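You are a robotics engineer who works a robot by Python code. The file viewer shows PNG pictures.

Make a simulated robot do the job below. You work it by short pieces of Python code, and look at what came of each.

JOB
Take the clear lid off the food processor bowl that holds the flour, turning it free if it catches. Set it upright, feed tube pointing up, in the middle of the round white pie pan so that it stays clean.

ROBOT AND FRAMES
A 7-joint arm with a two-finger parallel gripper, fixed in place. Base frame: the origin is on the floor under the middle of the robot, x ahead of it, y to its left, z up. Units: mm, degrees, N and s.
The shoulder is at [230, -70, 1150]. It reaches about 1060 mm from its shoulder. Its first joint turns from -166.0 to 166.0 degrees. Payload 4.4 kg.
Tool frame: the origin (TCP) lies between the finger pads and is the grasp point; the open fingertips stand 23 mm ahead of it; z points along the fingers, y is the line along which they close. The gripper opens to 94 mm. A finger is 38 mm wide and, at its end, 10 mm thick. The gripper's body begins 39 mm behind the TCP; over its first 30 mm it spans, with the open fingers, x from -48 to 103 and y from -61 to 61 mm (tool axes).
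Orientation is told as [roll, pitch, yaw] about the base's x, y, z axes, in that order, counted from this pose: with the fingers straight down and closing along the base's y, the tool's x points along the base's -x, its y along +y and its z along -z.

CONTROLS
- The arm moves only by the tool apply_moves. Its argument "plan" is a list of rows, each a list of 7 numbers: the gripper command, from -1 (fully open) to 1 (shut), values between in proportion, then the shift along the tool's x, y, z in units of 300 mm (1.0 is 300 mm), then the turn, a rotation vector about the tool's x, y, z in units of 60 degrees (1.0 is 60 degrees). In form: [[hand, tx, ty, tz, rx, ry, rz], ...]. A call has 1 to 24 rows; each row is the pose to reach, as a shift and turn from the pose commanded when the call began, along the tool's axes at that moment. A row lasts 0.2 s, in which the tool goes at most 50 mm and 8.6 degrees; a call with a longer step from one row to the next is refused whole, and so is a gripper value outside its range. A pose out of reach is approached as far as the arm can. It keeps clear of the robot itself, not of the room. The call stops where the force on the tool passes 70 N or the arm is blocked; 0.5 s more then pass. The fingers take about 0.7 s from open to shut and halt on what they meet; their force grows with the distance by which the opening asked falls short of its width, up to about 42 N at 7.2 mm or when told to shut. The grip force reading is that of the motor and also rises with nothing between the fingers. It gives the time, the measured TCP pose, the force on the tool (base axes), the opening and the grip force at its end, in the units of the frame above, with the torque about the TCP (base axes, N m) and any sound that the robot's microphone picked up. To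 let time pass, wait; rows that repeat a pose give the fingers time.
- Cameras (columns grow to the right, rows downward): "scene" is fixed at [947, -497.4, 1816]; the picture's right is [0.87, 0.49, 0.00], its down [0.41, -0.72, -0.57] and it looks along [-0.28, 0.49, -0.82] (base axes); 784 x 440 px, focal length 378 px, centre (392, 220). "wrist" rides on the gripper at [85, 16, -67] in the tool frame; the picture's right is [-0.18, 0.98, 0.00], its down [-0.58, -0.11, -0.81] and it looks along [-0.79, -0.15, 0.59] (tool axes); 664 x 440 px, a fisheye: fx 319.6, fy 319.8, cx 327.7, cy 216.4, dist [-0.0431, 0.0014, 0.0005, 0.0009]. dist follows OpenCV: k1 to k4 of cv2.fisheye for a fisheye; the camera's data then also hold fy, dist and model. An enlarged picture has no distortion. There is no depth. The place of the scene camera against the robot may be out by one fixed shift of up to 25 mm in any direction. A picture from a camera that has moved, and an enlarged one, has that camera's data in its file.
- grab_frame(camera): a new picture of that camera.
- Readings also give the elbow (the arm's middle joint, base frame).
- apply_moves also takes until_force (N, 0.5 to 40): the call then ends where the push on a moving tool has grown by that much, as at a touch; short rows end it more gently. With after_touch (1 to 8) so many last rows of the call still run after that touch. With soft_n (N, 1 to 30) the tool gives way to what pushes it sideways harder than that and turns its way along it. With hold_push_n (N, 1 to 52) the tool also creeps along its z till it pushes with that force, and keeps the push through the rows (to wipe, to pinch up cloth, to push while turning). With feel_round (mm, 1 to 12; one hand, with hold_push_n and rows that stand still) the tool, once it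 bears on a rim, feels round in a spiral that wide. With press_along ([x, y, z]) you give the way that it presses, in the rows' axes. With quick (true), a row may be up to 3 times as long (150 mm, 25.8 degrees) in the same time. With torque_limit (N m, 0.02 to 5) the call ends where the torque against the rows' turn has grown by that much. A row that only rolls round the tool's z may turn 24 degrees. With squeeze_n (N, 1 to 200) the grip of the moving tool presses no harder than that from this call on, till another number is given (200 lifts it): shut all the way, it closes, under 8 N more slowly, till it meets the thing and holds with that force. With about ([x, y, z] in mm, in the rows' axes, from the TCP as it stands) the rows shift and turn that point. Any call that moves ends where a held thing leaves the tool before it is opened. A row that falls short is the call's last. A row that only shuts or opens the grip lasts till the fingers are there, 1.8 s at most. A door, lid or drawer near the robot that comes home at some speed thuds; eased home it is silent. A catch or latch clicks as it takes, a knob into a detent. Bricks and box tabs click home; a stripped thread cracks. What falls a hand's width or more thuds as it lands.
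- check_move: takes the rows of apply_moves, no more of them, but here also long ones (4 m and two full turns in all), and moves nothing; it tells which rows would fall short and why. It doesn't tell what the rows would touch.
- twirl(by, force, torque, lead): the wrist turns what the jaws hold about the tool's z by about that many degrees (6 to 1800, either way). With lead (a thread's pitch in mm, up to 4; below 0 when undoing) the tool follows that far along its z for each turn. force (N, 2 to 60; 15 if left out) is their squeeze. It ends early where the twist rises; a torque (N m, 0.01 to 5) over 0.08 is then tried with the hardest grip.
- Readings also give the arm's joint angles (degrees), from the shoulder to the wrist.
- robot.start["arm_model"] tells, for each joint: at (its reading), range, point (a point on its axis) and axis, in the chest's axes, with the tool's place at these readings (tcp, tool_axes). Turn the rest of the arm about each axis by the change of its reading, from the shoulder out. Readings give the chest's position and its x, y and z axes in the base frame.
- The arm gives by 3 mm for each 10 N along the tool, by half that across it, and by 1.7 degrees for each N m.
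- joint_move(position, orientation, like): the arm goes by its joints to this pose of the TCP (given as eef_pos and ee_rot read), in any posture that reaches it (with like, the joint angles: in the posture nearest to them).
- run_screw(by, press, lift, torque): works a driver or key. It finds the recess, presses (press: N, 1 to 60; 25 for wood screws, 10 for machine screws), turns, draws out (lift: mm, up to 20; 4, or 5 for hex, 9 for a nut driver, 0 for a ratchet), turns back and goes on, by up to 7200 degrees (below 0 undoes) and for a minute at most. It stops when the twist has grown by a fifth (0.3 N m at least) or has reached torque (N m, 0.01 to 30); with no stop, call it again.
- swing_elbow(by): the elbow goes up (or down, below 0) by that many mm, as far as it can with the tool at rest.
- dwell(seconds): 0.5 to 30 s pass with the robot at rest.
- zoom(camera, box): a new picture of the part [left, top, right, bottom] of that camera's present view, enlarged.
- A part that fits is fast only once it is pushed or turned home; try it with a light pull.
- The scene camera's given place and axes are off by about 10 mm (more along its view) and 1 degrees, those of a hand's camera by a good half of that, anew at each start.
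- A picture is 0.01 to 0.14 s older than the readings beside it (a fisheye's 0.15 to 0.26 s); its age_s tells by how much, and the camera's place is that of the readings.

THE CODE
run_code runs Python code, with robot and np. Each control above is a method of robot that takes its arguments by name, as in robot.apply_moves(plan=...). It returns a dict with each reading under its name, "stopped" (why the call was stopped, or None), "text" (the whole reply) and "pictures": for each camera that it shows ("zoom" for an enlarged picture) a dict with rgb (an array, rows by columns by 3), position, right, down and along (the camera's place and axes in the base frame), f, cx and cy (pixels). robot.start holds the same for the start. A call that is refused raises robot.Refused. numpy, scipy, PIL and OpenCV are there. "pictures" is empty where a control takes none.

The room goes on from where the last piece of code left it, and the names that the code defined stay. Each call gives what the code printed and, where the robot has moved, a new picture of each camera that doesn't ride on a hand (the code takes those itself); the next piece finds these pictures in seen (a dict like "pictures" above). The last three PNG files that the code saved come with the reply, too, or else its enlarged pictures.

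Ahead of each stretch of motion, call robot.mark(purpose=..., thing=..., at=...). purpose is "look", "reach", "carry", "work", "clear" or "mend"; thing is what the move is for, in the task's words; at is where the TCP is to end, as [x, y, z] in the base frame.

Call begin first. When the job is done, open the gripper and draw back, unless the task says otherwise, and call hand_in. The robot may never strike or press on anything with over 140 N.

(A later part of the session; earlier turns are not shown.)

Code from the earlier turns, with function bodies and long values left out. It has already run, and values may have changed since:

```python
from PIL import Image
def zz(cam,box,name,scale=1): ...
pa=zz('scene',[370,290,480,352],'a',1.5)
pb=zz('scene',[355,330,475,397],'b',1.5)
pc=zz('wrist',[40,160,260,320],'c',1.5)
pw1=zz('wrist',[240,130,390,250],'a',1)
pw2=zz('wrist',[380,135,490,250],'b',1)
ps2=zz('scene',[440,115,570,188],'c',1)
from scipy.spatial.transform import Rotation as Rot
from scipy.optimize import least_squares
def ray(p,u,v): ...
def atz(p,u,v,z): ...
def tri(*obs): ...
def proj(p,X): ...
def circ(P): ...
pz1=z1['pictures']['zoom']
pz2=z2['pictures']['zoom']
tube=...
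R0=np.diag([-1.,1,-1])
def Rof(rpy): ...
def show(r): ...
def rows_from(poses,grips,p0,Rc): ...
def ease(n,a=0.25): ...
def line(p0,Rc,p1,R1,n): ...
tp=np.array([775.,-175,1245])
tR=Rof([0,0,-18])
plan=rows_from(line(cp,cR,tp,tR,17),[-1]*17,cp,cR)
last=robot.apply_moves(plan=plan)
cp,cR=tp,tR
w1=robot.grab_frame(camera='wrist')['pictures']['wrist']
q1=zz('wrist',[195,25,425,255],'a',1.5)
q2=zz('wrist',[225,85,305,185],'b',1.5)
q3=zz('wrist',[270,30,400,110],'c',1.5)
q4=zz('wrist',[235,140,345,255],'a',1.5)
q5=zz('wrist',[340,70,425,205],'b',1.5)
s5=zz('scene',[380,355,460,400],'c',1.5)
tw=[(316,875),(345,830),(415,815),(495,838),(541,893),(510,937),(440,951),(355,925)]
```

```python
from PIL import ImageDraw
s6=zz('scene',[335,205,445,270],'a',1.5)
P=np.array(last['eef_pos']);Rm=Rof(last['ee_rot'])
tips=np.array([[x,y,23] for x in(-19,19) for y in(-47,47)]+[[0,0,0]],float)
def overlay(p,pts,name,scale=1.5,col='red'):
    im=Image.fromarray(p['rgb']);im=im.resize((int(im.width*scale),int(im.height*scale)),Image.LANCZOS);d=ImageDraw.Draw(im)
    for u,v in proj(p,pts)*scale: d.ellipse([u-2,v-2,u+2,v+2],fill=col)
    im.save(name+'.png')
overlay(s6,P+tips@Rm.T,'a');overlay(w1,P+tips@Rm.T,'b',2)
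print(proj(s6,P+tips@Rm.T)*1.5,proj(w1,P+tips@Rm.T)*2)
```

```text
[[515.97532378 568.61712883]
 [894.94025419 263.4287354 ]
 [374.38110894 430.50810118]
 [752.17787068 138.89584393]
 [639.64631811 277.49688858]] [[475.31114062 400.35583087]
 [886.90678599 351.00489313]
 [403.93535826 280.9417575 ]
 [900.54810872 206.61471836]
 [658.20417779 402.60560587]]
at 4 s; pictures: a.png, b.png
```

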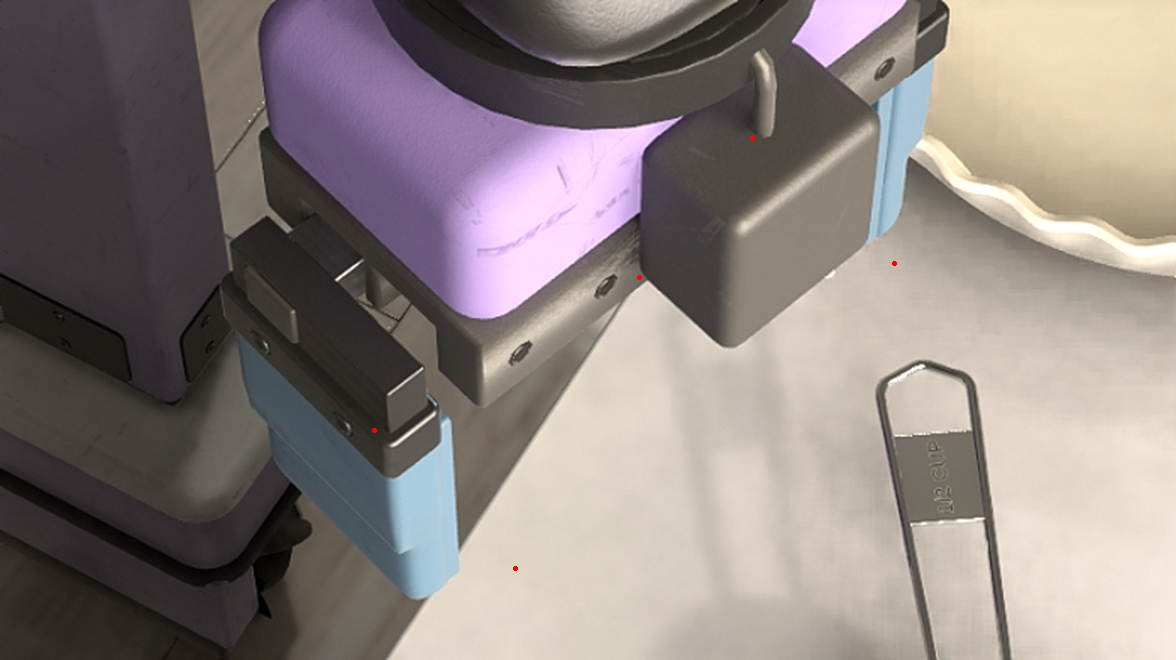

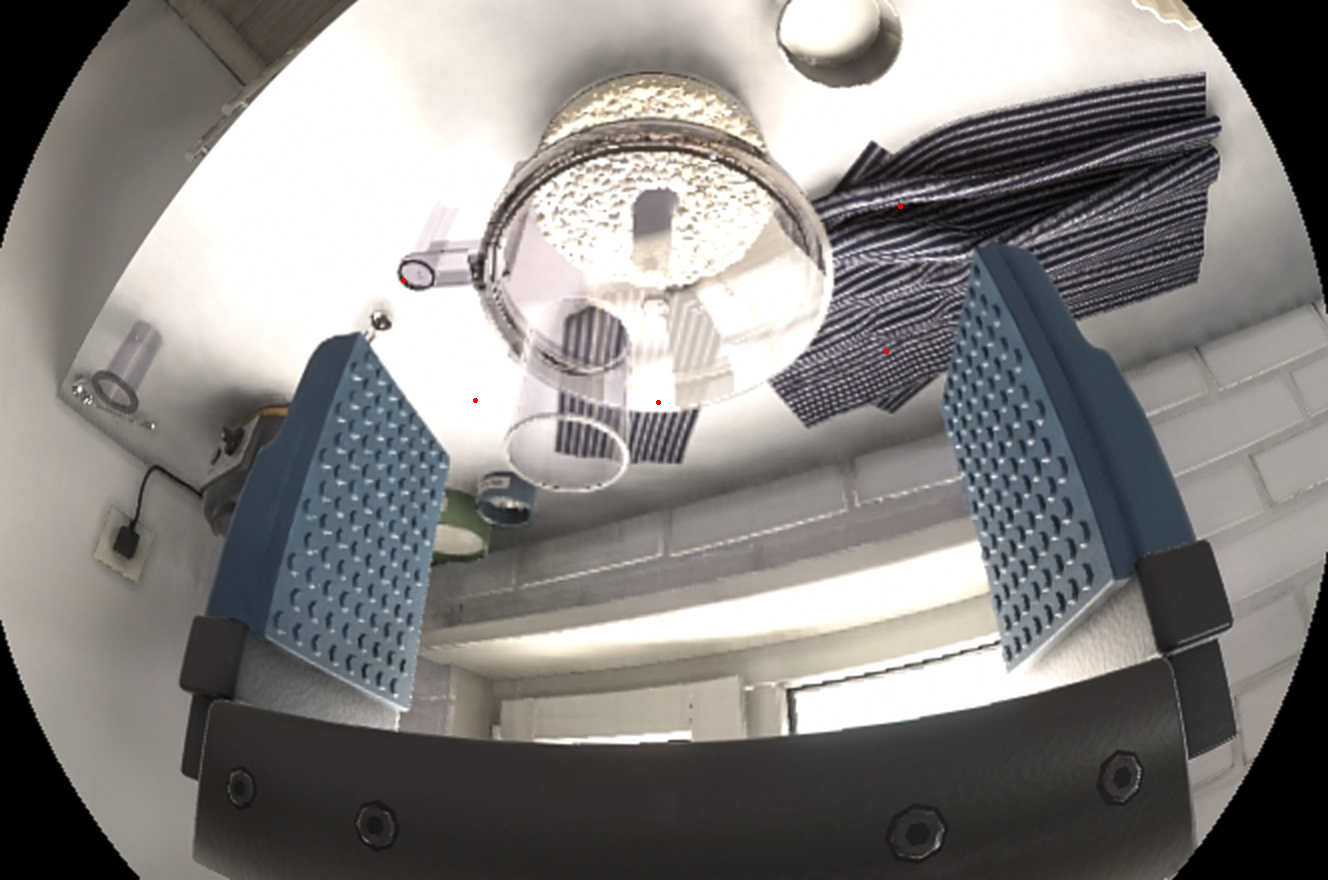

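```python
f1=zz('wrist',[120,155,240,365],'a',1.5)
f2=zz('wrist',[455,110,590,345],'b',1.5)
for p in (f1,f2): print(p['rgb'].shape,{a:b for a,b in p.items() if a!='rgb'})
camT=Rm.T@(w1['position']-P);camR=Rm.T@np.stack([w1['right'],w1['down'],w1['along']],1)
print(camT,camR)
obs=np.array([(449,458),(942,404),(361,334),(976,248),(410,708),(1007,670),(268,637),(1113,578)])/2
def mk(x,base=w1):
    R=Rot.from_rotvec(np.radians(x[3:6])).as_matrix()@camR
    q=dict(base);q.update(position=camT+x[:3],right=R[:,0],down=R[:,1],along=R[:,2]);return q
def res(x):
    L,W,W2=x[6:9]
    pts=np.array([[a*W,y,23] for a in(-1,1) for y in(-47,47)]+[[a*W2,y,23-L] for a in(-1,1) for y in(-47,47)],float)
    return (proj(mk(x),pts)-obs).ravel()
s=least_squares(res,[0,0,0,0,0,0,45,19,19]);print(s.x.round(2),s.fun.round(1))
```

```text
(664, 664, 3) {'position': array([ 696.5, -135.4, 1313.2]), 'right': array([ 0.4766,  0.8792, -0.0038]), 'down': array([ 0.5224, -0.2796,  0.8056]), 'along': array([ 0.7071, -0.3858, -0.5925]), 'f': 771.7, 'cx': 779.4, 'cy': 180.9, 'age_s': 0.217}
(664, 664, 3) {'position': array([ 696.5, -135.4, 1313.2]), 'right': array([ 0.4766,  0.8792, -0.0038]), 'down': array([ 0.5224, -0.2796,  0.8056]), 'along': array([ 0.7071, -0.3858, -0.5925]), 'f': 601.5, 'cx': -172.4, 'cy': 294.9, 'age_s': 0.217}
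[ 83.65892525  15.38478363 -68.78104868] [[-0.18502391 -0.58145788 -0.79222084]
 [ 0.98281112 -0.1079278  -0.15014244]
 [ 0.00176175 -0.80642892  0.59138116]]
[-9.83 -4.32 24.74 -0.18 -0.38 -0.13 49.91 17.92 17.93] [ 0.4 -0.1 -0.4 -0.3 -0.6 -0.1  0.1  0.4  0.2  0.1  0.5  0.3  0.1 -0.2
 -0.2 -0.1]
at 4 s; pictures: a.png, b.png
```

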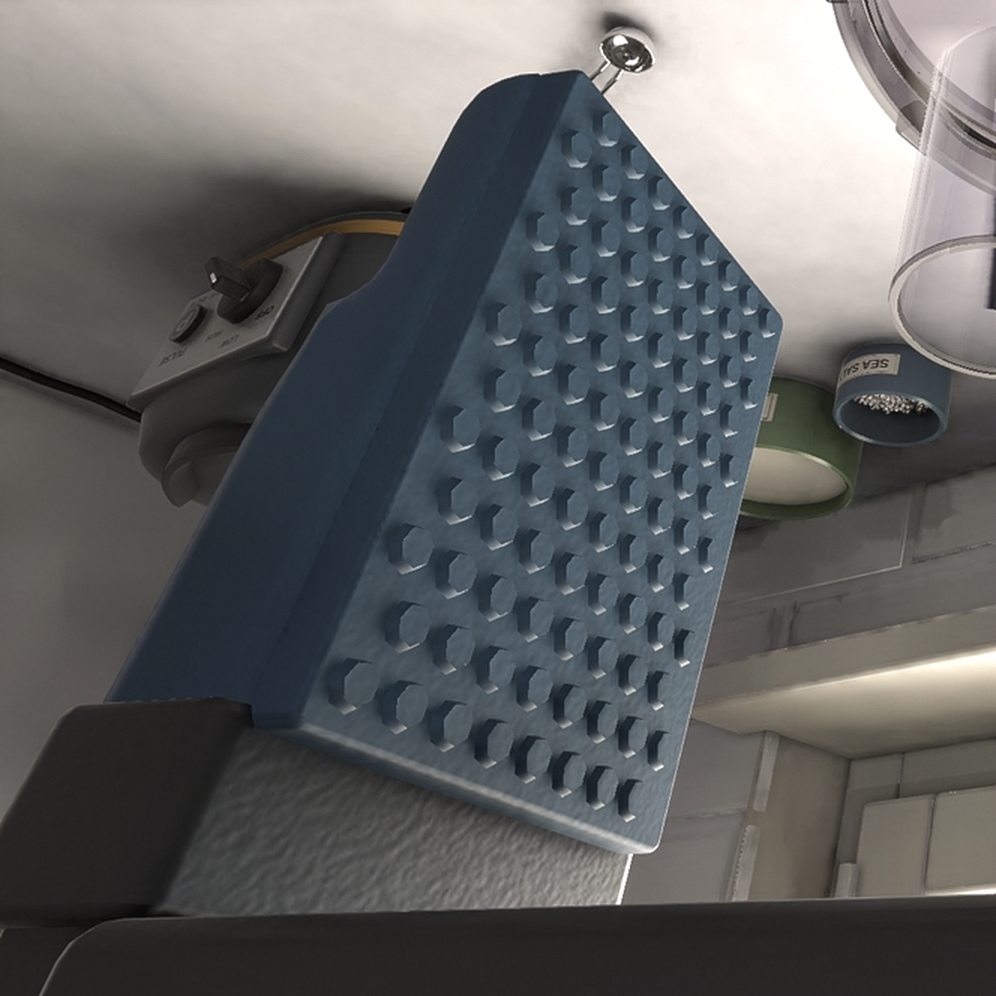

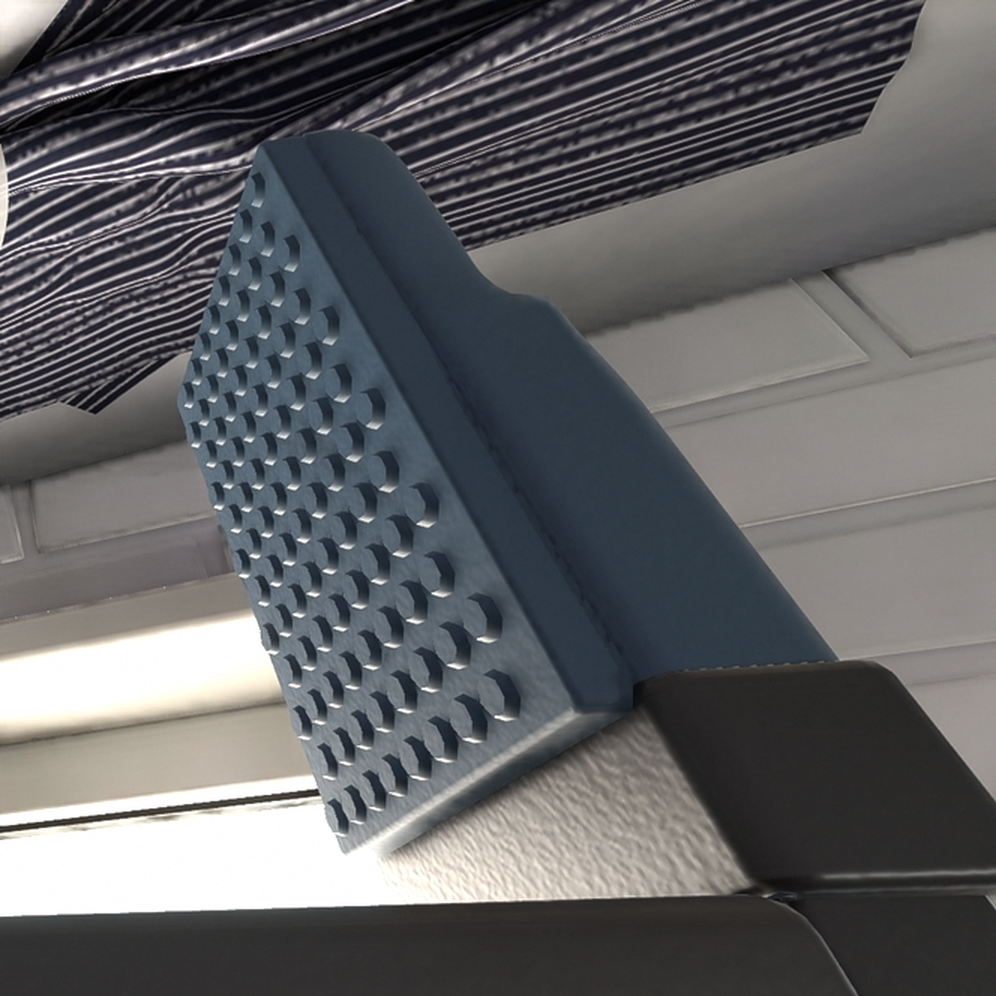

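```python
fobs=[(f1,783/1.5,322/1.5),(f2,179/1.5,407/1.5),(f1,582/1.5,72/1.5),(f2,261/1.5,143/1.5),(f1,657/1.5,850/1.5),(f2,343/1.5,852/1.5),(f1,300/1.5,725/1.5),(f2,577/1.5,711/1.5)]
def res(x):
    L,W=x[6:8]
    pts=np.array([[a*W,y,zz_] for zz_ in (22.7,22.7-L) for a in(-1,1) for y in(-47.8,47.8)],float)
    return np.concatenate([proj(mk(x,p),X)[0]-(u,v) for X,(p,u,v) in zip(pts,fobs)])
s=least_squares(res,[0,0,0,0,0,0,45,19]);print(s.x.round(2),s.fun.round(1));xw=s.x[:6]
print('cam in tool',camT+xw[:3])
def corr(p,x):  # x: shift and turn in the camera's own axes
    A=np.stack([p['right'],p['down'],p['along']],1);B=A@Rot.from_rotvec(np.radians(x[3:6])).as_matrix()
    q=dict(p);q.update(position=p['position']+A@x[:3],right=B[:,0],down=B[:,1],along=B[:,2]);return q
xwc=np.r_[camR.T@xw[:3],camR.T@xw[3:]];print('cam axes',xwc.round(2))
isS=lambda p:abs(p['position'][2]-1816)<1
k=1/1.5
tracks={n:[(pw2,*a),(ps2,*b)] for n,a,b in [('T',(136,205),(114,237)),('spot',(433,291),(307,157)),('d2',(400,125),(145,129)),('H',(342,467),(483,251)),('r',(244,480),(462,303))]}
tracks.update(handle=[(q1,135*k,551*k),(pb,131*k,483*k)],boss=[(q1,585*k,624*k),(pa,610*k,487*k)],shaft=[(q5,91*k,548*k),(pa,597*k,540*k)],
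 rib1=[(q5,583*k,528*k),(pa,918*k,320*k)],rib2=[(q3,412*k,543*k),(pa,358*k,210*k)],K=[(q5,360*k,617*k),(pa,758*k,356*k)],
 towel=[(q5,893*k,0),(pa,995*k,217*k)],
 spoon=[(pc,498*k,491*k),(f1,627*k,51*k)],pulse=[(pc,229*k,555*k),(f1,184*k,322*k)],
 cuph=[(pc,913*k,374*k),(s6,922*k,362*k)])
del tracks['towel']
def ba(tracks,wp=(1,.3)):
    names=list(tracks)
    def f(x,ret=False):
        xs,xw_=x[:6],x[6:12];r=[];out={}
        for i,n in enumerate(names):
            X=x[12+3*i:15+3*i];e=[]
            for p,u,v in tracks[n]:
                o,d=ray(corr(p,xs if isS(p) else xw_),u,v);c=np.cross(X-o,d);r+=list(c/1.2);e.append(round(float(np.linalg.norm(c)),1))
            out[n]=(X.round(1),e)
        o,d=ray(corr(s6,xs),458*k,572*k);c=np.cross(P+Rm@[-18.5,-47.8,22.7]-o,d);r+=list(c/1.2);out['tip']=c.round(1)
        r+=list(xs[:3]/18)+list(xs[3:]/1)+list((xw_-xwc)[:3]/wp[0])+list((xw_-xwc)[3:]/wp[1])
        return out if ret else np.array(r)
    x0=np.r_[np.zeros(6),xwc,np.concatenate([tri(*tracks[n])[0] for n in names])]
    s=least_squares(f,x0);print(s.x[:12].round(2),s.cost)
    for n,v in f(s.x,True).items():print(n,v)
    return s.x[:6],s.x[6:12]
XS,XW=ba(tracks)
C=lambda p:corr(p,XS if isS(p) else XW)
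tw=[(191,730),(230,645),(330,603),(450,590),(580,612),(680,680),(721,770),(690,845),(600,895),(485,911),(360,892),(245,825)]
for z in range(1105,1150,5):
    print(z,circ([atz(C(q4),u*k,v*k,z) for u,v in tw]),circ([atz(C(pb),u,v,z) for u,v in tube]))
```

```text
[-8.630e+00 -4.200e+00  2.283e+01 -1.000e-01  1.000e-02 -2.700e-01
  5.103e+01  1.855e+01] [ 0.1  0.2 -1.2 -2.6 -1.4  0.   0.6  1.5  0.7 -0.2  0.1  2.8  0.5 -0.4
  0.1 -1. ]
cam in tool [ 75.02731648  11.18392016 -45.95253324]
cam axes [ -2.49 -12.94  20.97   0.03   0.28  -0.08]
[ 13.2   -2.99  16.9   -0.37  -0.42  -0.2   -2.58 -12.91  20.87  -0.17
   0.17  -0.24] 2.31077108501395
T (array([714.5, 348.4, 937.6]), [0.6, 0.6])
spot (array([779.4, 454.2, 935.7]), [0.3, 0.3])
d2 (array([695.5, 430.6, 936.4]), [0.0, 0.0])
H (array([884.1, 435.1, 935.4]), [0.3, 0.3])
r (array([886.9, 396.2, 934.8]), [0.1, 0.1])
handle (array([ 831.6, -368.5, 1018.3]), [0.3, 0.3])
boss (array([ 895. , -246.3, 1052. ]), [0.1, 0.1])
shaft (array([ 895.3, -248.6, 1025.5]), [0.1, 0.1])
rib1 (array([ 930.7, -177.4, 1023.1]), [0.2, 0.2])
rib2 (array([ 823.3, -212.4, 1022.6]), [0.2, 0.2])
K (array([ 908.1, -209.2, 1050. ]), [0.2, 0.2])
spoon (array([ 894.8, -508.4,  925.8]), [0.1, 0.1])
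pulse (array([ 895.2, -805.7,  971.4]), [0.6, 0.6])
cuph (array([763.2,   4.2, 947.9]), [0.6, 0.6])
tip [-0.1 -0.1 -0. ]
1105 (array([ 923.3, -313.8]), np.float64(34.6), np.float64(1.14)) (array([ 897.5, -289.1]), np.float64(30.6), np.float64(0.11))
1110 (array([ 917.4, -309.1]), np.float64(33.7), np.float64(1.11)) (array([ 897.9, -290.4]), np.float64(30.3), np.float64(0.11))
1115 (array([ 911.4, -304.5]), np.float64(32.8), np.float64(1.08)) (array([ 898.3, -291.8]), np.float64(30.1), np.float64(0.11))
1120 (array([ 905.5, -299.9]), np.float64(31.8), np.float64(1.05)) (array([ 898.7, -293.2]), np.float64(29.9), np.float64(0.11))
1125 (array([ 899.6, -295.2]), np.float64(30.9), np.float64(1.02)) (array([ 899.1, -294.5]), np.float64(29.7), np.float64(0.11))
1130 (array([ 893.6, -290.6]), np.float64(30.0), np.float64(0.99)) (array([ 899.5, -295.9]), np.float64(29.5), np.float64(0.11))
1135 (array([ 887.7, -286. ]), np.float64(29.0), np.float64(0.96)) (array([ 899.9, -297.3]), np.float64(29.2), np.float64(0.11))
1140 (array([ 881.8, -281.4]), np.float64(28.1), np.float64(0.93)) (array([ 900.3, -298.6]), np.float64(29.0), np.float64(0.11))
1145 (array([ 875.9, -276.7]), np.float64(27.2), np.float64(0.9)) (array([ 900.6, -300. ]), np.float64(28.8), np.float64(0.11))
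at 4 s; pictures: none, as the robot has not moved
```

```python
def fit3(obs,x0):
    def f(x):
        n=np.array([x[4],x[5],1.]);n/=np.linalg.norm(n);r=[]
        for p,u,v in obs:
            o,d=ray(C(p),u,v);X=o+d*((x[:3]-o)@n)/(d@n);r.append(np.linalg.norm(X-x[:3])-x[3])
        return np.array(r)
    s=least_squares(f,list(x0)+[0,0]);print(s.x[:4].round(1),'tilt',np.degrees(s.x[4:]).round(1),'rms',s.fun.std().round(2));return s.x
def ring(x,n=72):
    nn=np.array([x[4],x[5],1.]);nn/=np.linalg.norm(nn);a=np.cross([0,1,0],nn);a/=np.linalg.norm(a);b=np.cross(nn,a)
    t=np.linspace(0,2*np.pi,n,endpoint=False)[:,None];return x[:3]+x[3]*(np.cos(t)*a+np.sin(t)*b)
T=fit3([(q4,u*k,v*k) for u,v in tw]+[(pb,u,v) for u,v in tube],[899,-295,1125,30])
lw=[(q5,712*k,490*k),(q5,690*k,630*k),(q5,600*k,790*k),(q5,470*k,900*k),(q5,250*k,980*k),(q4,820*k,582*k),(q4,560*k,545*k),(q4,420*k,492*k),(q4,130*k,235*k)]
ls=[(pa,610*k,44*k),(pa,400*k,92*k),(pa,220*k,235*k),(pa,114*k,500*k),(pa,800*k,81*k),(pa,995*k,240*k),(pa,1103*k,510*k)]
Ld=fit3(lw+ls,[895,-247,1050,92])
bw=[(q3,430*k,587*k),(q3,20*k,748*k),(q3,830*k,738*k),(q5,626*k,470*k),(q2,375*k,440*k),(q2,520*k,170*k)]
bs=[(pa,600*k,119*k),(pa,166*k,510*k),(pa,1029*k,540*k),(pa,870*k,222*k),(s5,700*k,405*k),(s5,300*k,250*k),(s5,1100*k,250*k)]
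Bw=fit3(bw+bs,[895,-247,1030,82])
pts=np.vstack([ring(T),ring(Ld),ring(Bw)])
overlay(C(q1),pts,'a');overlay(C(pz1),pts,'b',2)
```

```text
[ 899.  -294.7 1125.4   29.7] tilt [-2.8  1. ] rms 0.34
[ 896.6 -246.5 1044.9   92.7] tilt [0.2 1.5] rms 1.1
[ 895.3 -248.6 1035.9   82.1] tilt [1.  0.5] rms 0.61
at 4 s; pictures: a.png, b.png
```

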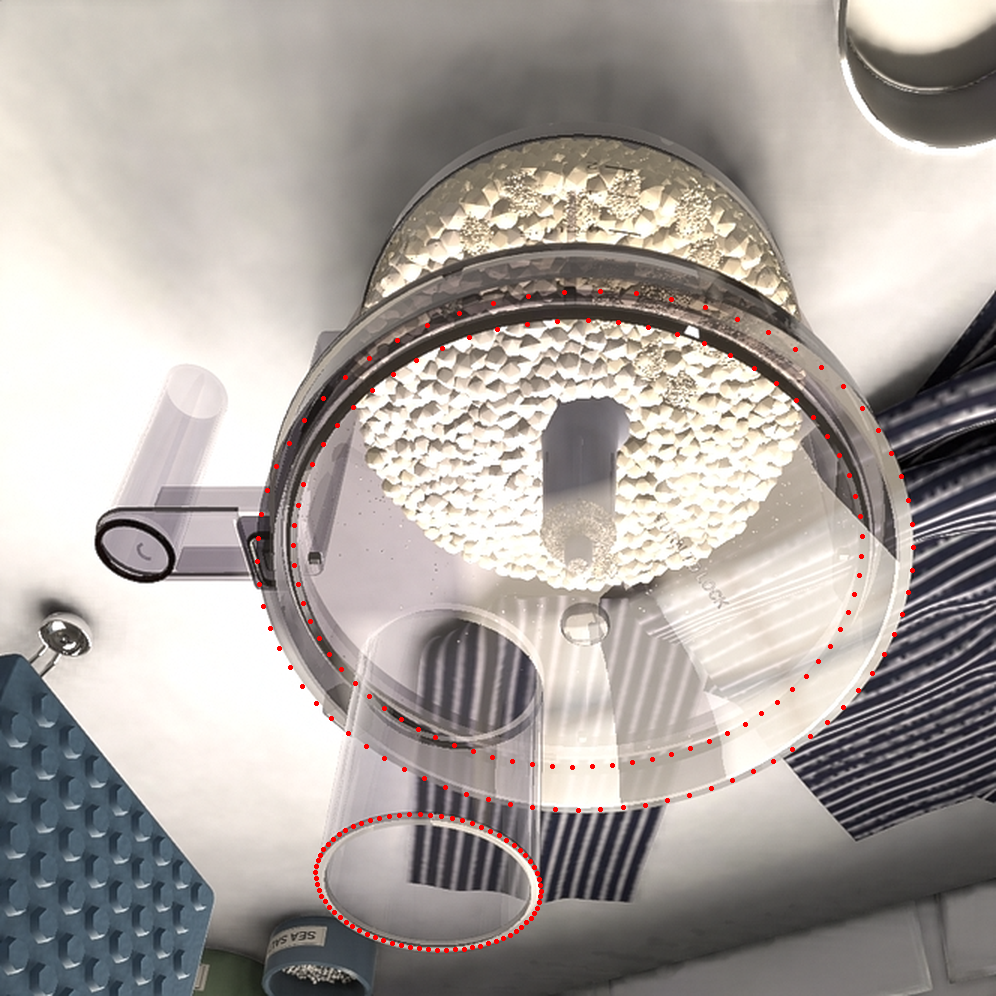

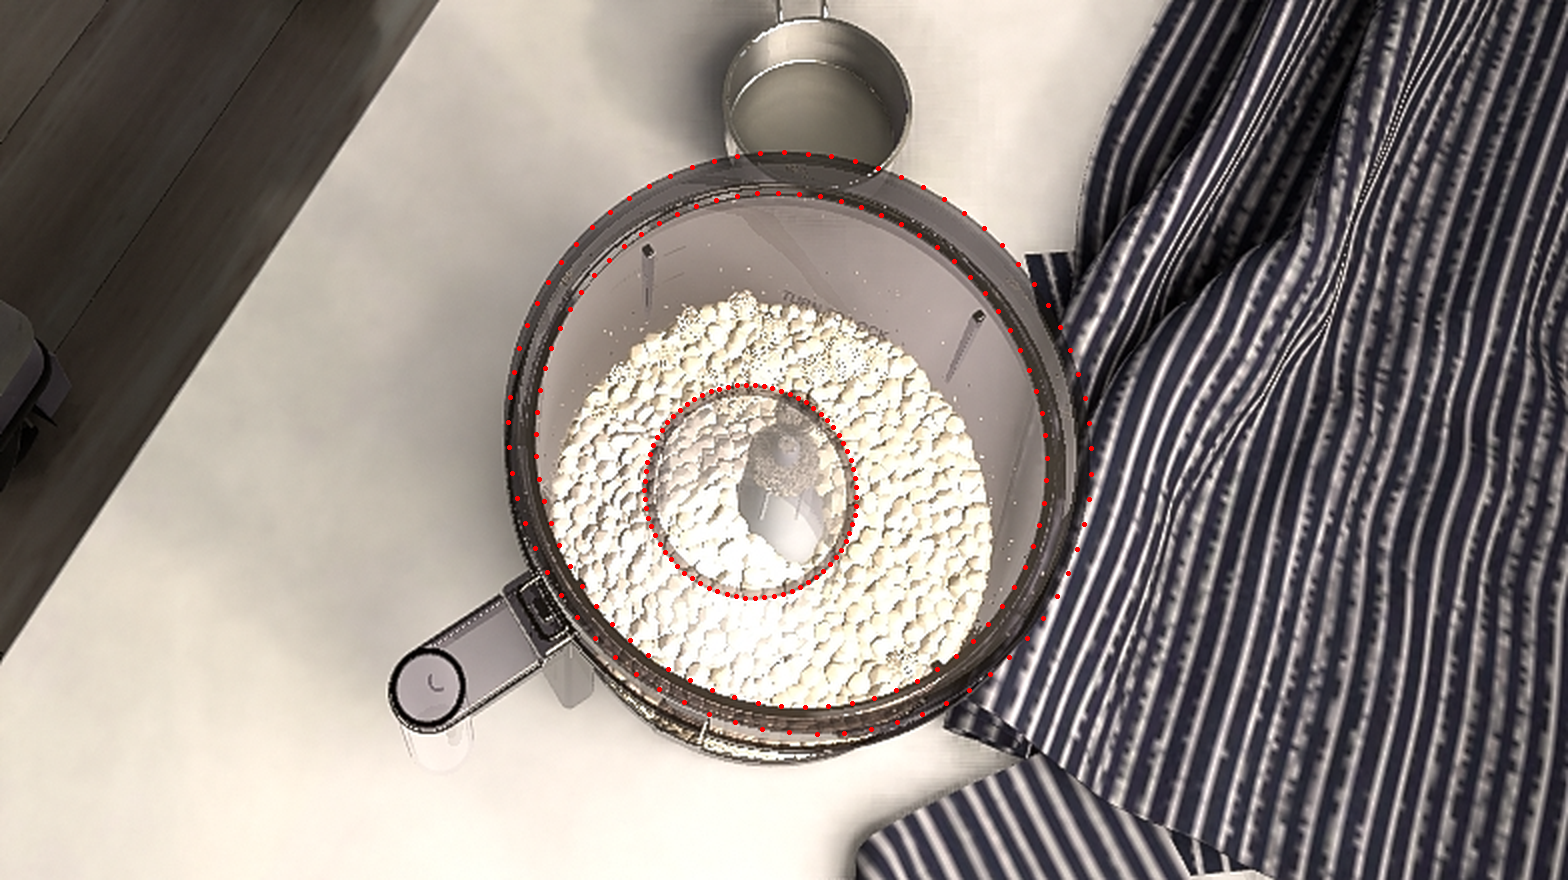

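```python
def cur(): return np.array(last['eef_pos'],float),Rof(last['ee_rot'])
def bez(ctrl,Rc,R1,n,a=0.25):
    from math import comb
    ctrl=np.array(ctrl,float);m=len(ctrl)-1;t=np.linspace(0,1,500)[:,None]
    B=sum(comb(m,i)*t**i*(1-t)**(m-i)*ctrl[i] for i in range(m+1))
    L=np.r_[0,np.cumsum(np.linalg.norm(np.diff(B,axis=0),axis=1))];L/=L[-1]
    rv=Rot.from_matrix(R1@Rc.T).as_rotvec()
    return [(np.array([np.interp(s,L,B[:,j]) for j in range(3)]),Rot.from_rotvec(rv*s).as_matrix()@Rc) for s in ease(n,a)]
cp,cR=cur()
tp=np.array([899.5,-294.7,1165]);tR=Rof([0,0,3])
plan=rows_from(bez([cp,[895,-290,1225],tp],cR,tR,9),[-1]*9,cp,cR)
print(robot.check_move(plan=plan)['text'])
robot.mark(purpose='reach',thing='feed tube of the clear lid',at=list(tp))
last=robot.apply_moves(plan=plan);show(last)
w2=robot.grab_frame(camera='wrist')['pictures']['wrist']
overlay(C(w2),pts,'a',2)
g1=zz('wrist',[200,0,450,200],'b',1.5)
print(g1['rgb'].shape)
```

```text
every row is in reach
{'stopped': None, 't': 6.6, 'eef_pos': [899.5, -296.2, 1167.6], 'ee_rot': [0.1, 0.1, 2.6], 'contact_force': [0.0, 0.1, 0.3], 'wrist_torque': [0.03, 0.01, 0.0], 'opening': 93.9, 'finger_force': 0.0, 'joint angles': [0.1, 40.5, -30.4, 79.5, 21.2, 65.6, -35.9]}
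(664, 664, 3)
at 7 s; pictures: scene, a.png, b.png
```

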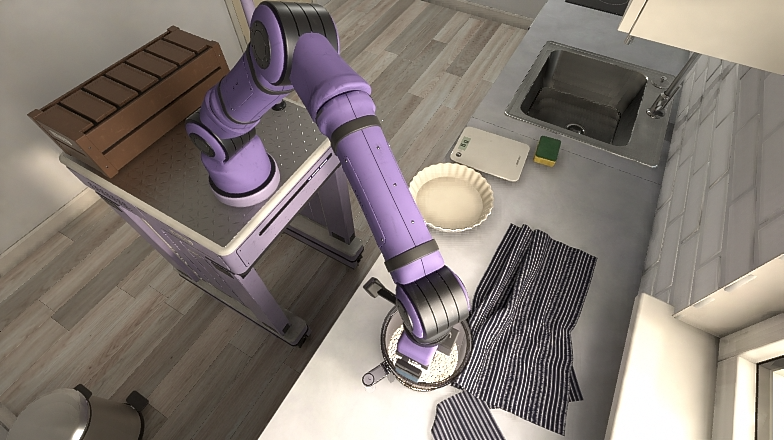

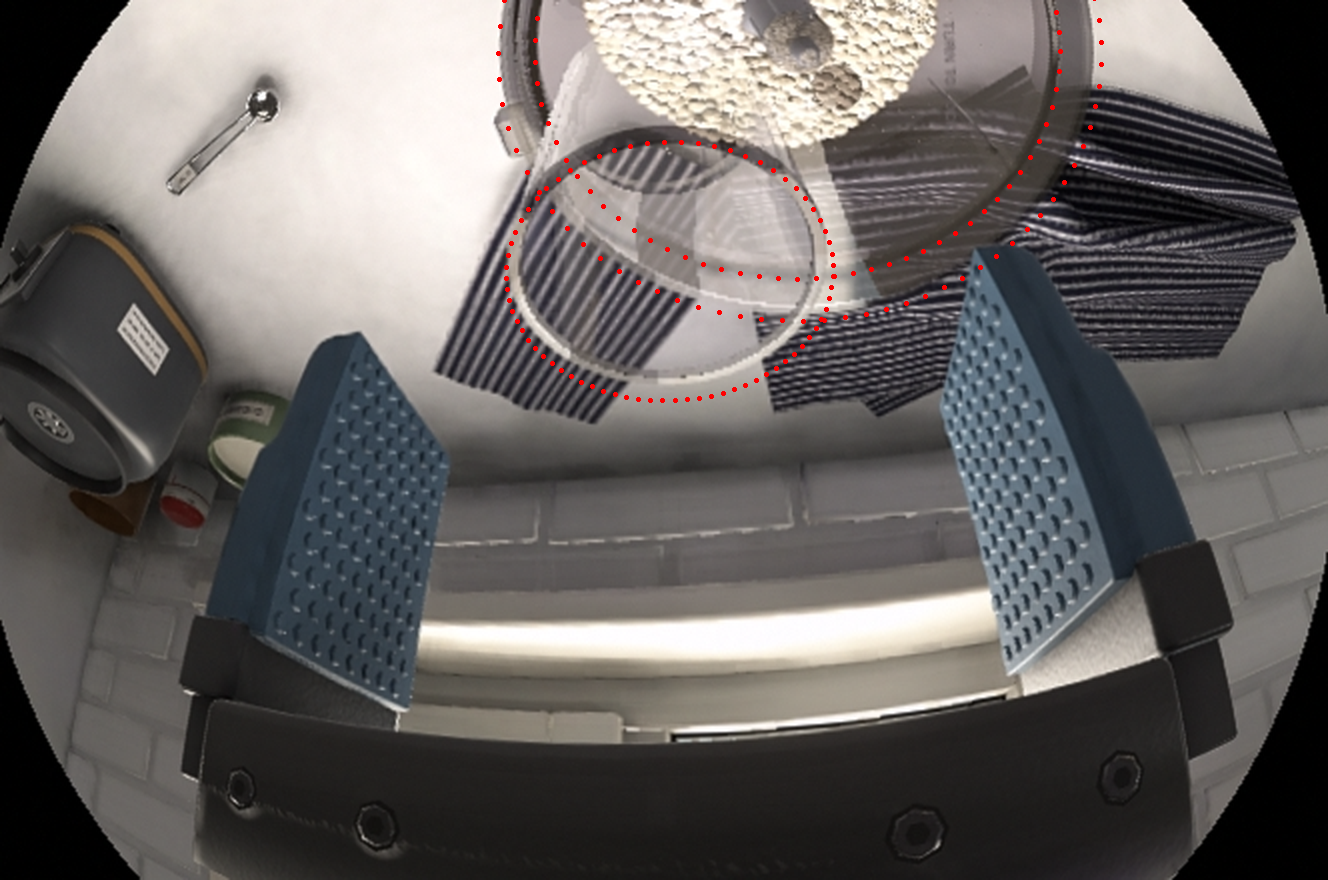

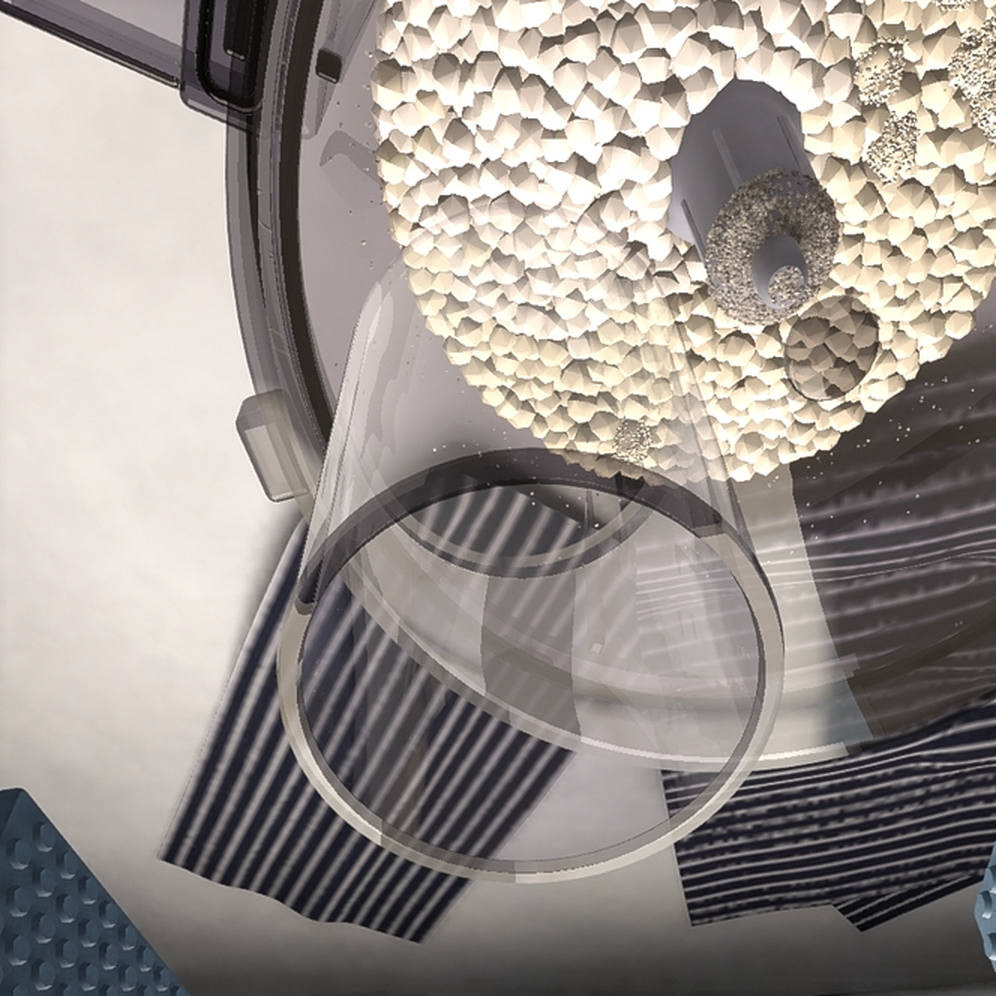

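```python
t2=[(276,660),(300,585),(400,495),(540,465),(680,500),(760,575),(785,665),(750,770),(660,850),(520,883),(385,848),(305,765)]
T2=fit3([(g1,u*k,v*k) for u,v in t2]+[(q4,u*k,v*k) for u,v in tw],[899,-295,1125,30])
for z in (1118,1120,1122,1124,1126): print(z,circ([atz(C(g1),u*k,v*k,z) for u,v in t2]))
print('boss',tri((C(g1),832*k,348*k),(C(q1),585*k,624*k)),'shaft',tri((C(g1),787*k,288*k),(C(q5),91*k,548*k)))
cp,cR=cur();print(cR.T@(w2['position']-cp),cR.T@(C(w2)['position']-cp))
# in the tool frame by the finger calibration
def toolcam(p):
    q=dict(p);q.update(position=camT,right=camR[:,0],down=camR[:,1],along=camR[:,2]);return corr(q,XW)
for z in (40,42,44,46,48): print('tool',z,circ([atz(toolcam(g1),u*k,v*k,z) for u,v in t2]))
print('boss tool',atz(toolcam(g1),832*k,348*k,118))
fw=[(116,310),(130,368),(180,418),(250,449),(335,459),(420,447),(490,408),(530,360),(542,310),(530,268),(128,262)]
fs=[(255,215),(270,175),(310,142),(375,126),(440,140),(495,178),(522,235),(510,280),(268,265)]
PF=fit3([(pw1,u,v) for u,v in fw]+[(pz2,u,v) for u,v in fs],[763,172,930,97])
```

```text
[ 896.4 -294.2 1126.2   28.5] tilt [-3.6  2.5] rms 1.28
1118 (array([ 902. , -295.6]), np.float64(31.2), np.float64(0.38))
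1120 (array([ 900.3, -295.4]), np.float64(30.5), np.float64(0.38))
1122 (array([ 898.6, -295.2]), np.float64(29.9), np.float64(0.37))
1124 (array([ 897., -295.]), np.float64(29.2), np.float64(0.36))
1126 (array([ 895.3, -294.8]), np.float64(28.5), np.float64(0.35))
boss (array([ 894.1, -246.7, 1051.6]), [1.2, 1.2]) shaft (array([ 894.6, -249.1, 1025.1]), [0.8, 0.8])
[ 84.34981103  16.75584308 -67.42374286] [ 75.76951372  12.51431946 -44.67710757]
tool 40 (array([ 3.8, -0.1]), np.float64(28.4), np.float64(0.36))
tool 42 (array([ 2.1, -0.3]), np.float64(29.1), np.float64(0.37))
tool 44 (array([ 0.5, -0.6]), np.float64(29.8), np.float64(0.38))
tool 46 (array([-1.2, -0.9]), np.float64(30.4), np.float64(0.39))
tool 48 (array([-2.8, -1.1]), np.float64(31.1), np.float64(0.4))
boss tool [  2.34101032  47.92250053 118.        ]
[762.5 175.7 924.   95.8] tilt [-0.9  1.9] rms 0.75
at 7 s; pictures: none, as the robot has not moved
```

```python
cp,cR=cur()
tp=cp+cR@np.array([0.7,-0.4,67]);tR=cR
poses=line(cp,cR,tp,tR,5)
plan=rows_from(poses,[-1,-1,-0.9,-0.75,-0.6],cp,cR)
robot.mark(purpose='reach',thing='feed tube of the clear lid',at=list(tp))
last=robot.apply_moves(plan=plan);show(last)
last=robot.apply_moves(plan=[[1,0,0,0,0,0,0]],squeeze_n=32);show(last)
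w3=robot.grab_frame(camera='wrist')['pictures']['wrist']
overlay(C(w3),pts[:1],'a',2)
g2=zz('wrist',[200,0,450,200],'b',1.5)
s7=zz('scene',[345,290,505,400],'c',1.5)
```

```text
{'stopped': None, 't': 8.1, 'eef_pos': [898.1, -294.6, 1100.6], 'ee_rot': [-0.1, -0.3, 2.6], 'contact_force': [-0.4, 0.1, 0.1], 'wrist_torque': [0.03, -0.02, 0.02], 'opening': 75.4, 'finger_force': 0.0, 'joint angles': [1.1, 43.8, -28.3, 83.2, 22.7, 58.5, -37.2]}
{'stopped': None, 't': 9.0, 'eef_pos': [898.3, -294.5, 1100.1], 'ee_rot': [-0.2, 0.0, 2.8], 'contact_force': [-1.3, 0.1, -0.2], 'wrist_torque': [-0.14, 0.01, 0.03], 'opening': 59.0, 'finger_force': 29.3, 'joint angles': [1.0, 43.9, -28.4, 83.0, 22.5, 58.6, -37.1]}
at 9 s; pictures: scene, a.png, b.png, c.png
```

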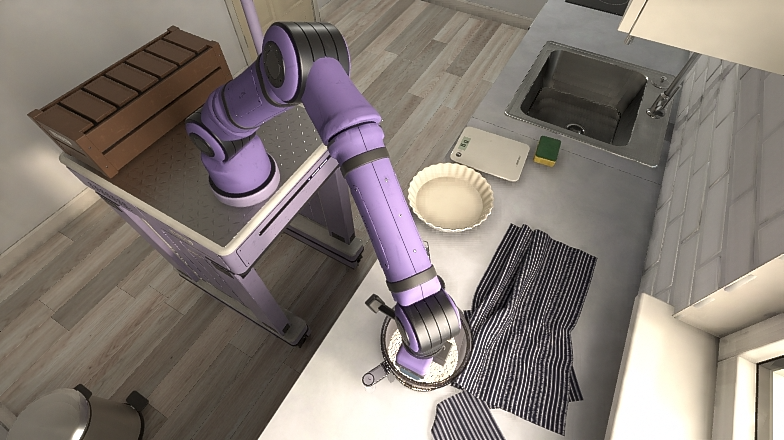

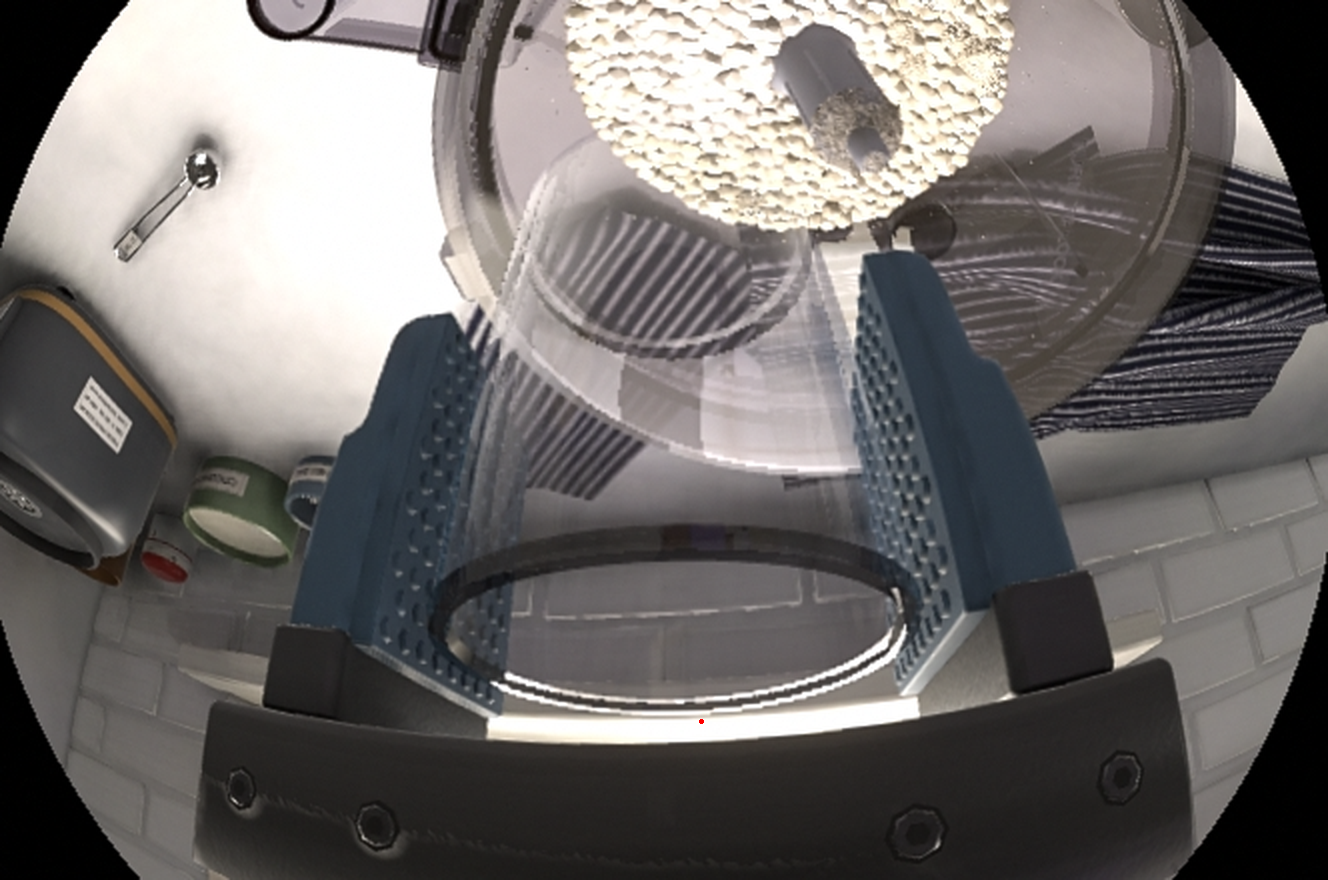

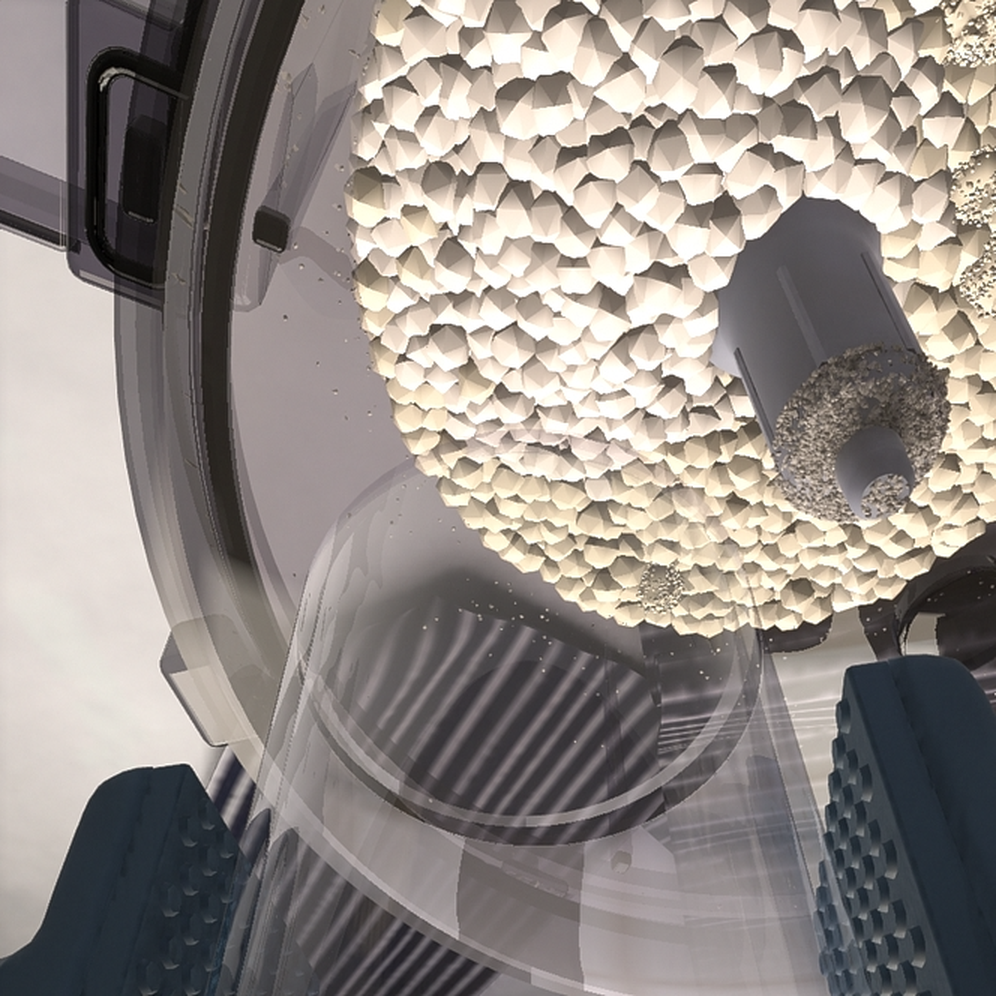

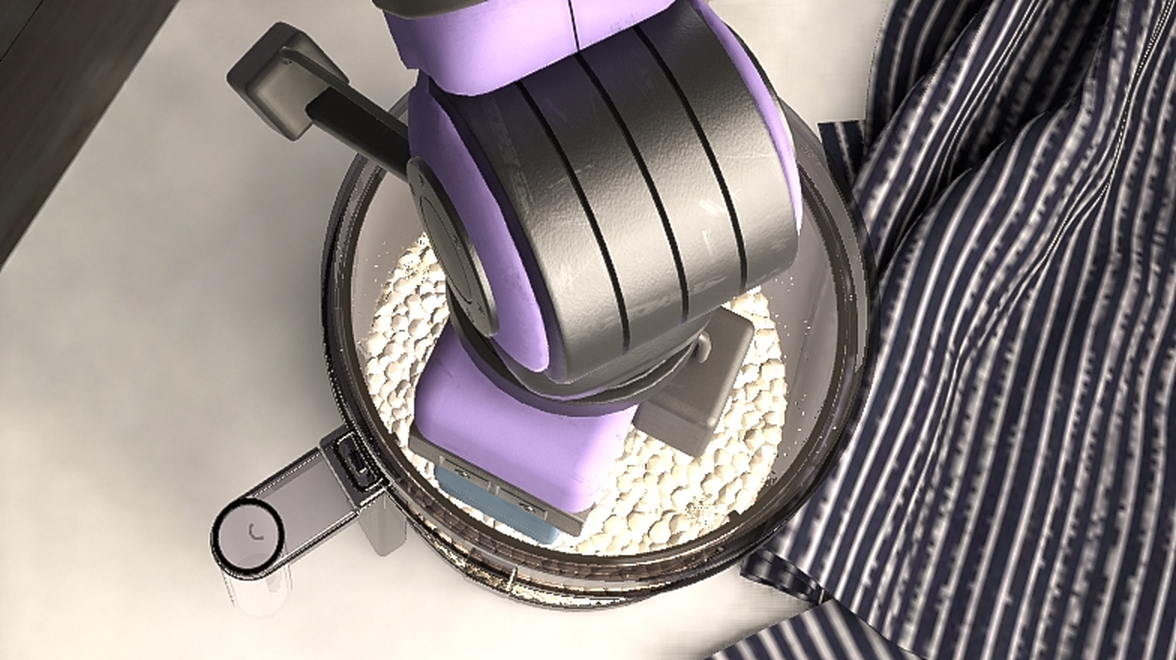

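```python
cp,cR=cur();grasp_p,grasp_R=cp.copy(),cR.copy()
hs=[1.5,3,5,7,9,11,14,17,21,25]
plan=rows_from([(cp+[0,0,h],cR) for h in hs],[1]*len(hs),cp,cR)
robot.mark(purpose='work',thing='clear lid',at=list(cp+[0,0,25]))
last=robot.apply_moves(plan=plan,until_force=4);show(last);print(last['text'])
w4=robot.grab_frame(camera='wrist')['pictures']['wrist']
overlay(C(w4),ring(Bw),'a',2)
g3=zz('wrist',[200,0,450,200],'b',1.5)
s8=zz('scene',[345,290,505,400],'c',1.5)
```

```text
{'stopped': None, 't': 11.5, 'eef_pos': [898.6, -296.3, 1123.8], 'ee_rot': [-0.1, 0.0, 2.8], 'contact_force': [-1.1, -0.8, -1.9], 'wrist_torque': [-0.1, -0.01, 0.0], 'opening': 58.5, 'finger_force': 29.2, 'joint angles': [1.0, 42.5, -28.7, 81.8, 21.6, 61.0, -36.5]}
t: 11.5
eef_pos: [898.6, -296.3, 1123.8]
ee_rot: [-0.1, 0.0, 2.8]
contact_force: [-1.1, -0.8, -1.9]
wrist_torque: [-0.1, -0.01, 0.0]
opening: 58.5
finger_force: 29.2
joint angles: [1.0, 42.5, -28.7, 81.8, 21.6, 61.0, -36.5]
elbow: [571.6, -95.4, 1469.0]
joints allow a turn about the tool's z of: [230.0, -190.0]
chest position: [231.3, -0.5, 1149.2]
chest axes: [[1.0, 0.0, -0.0016], [0.0, 1.0, 0.0005], [0.0016, -0.0005, 1.0]]
at 11 s; pictures: scene, a.png, b.png, c.png
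```

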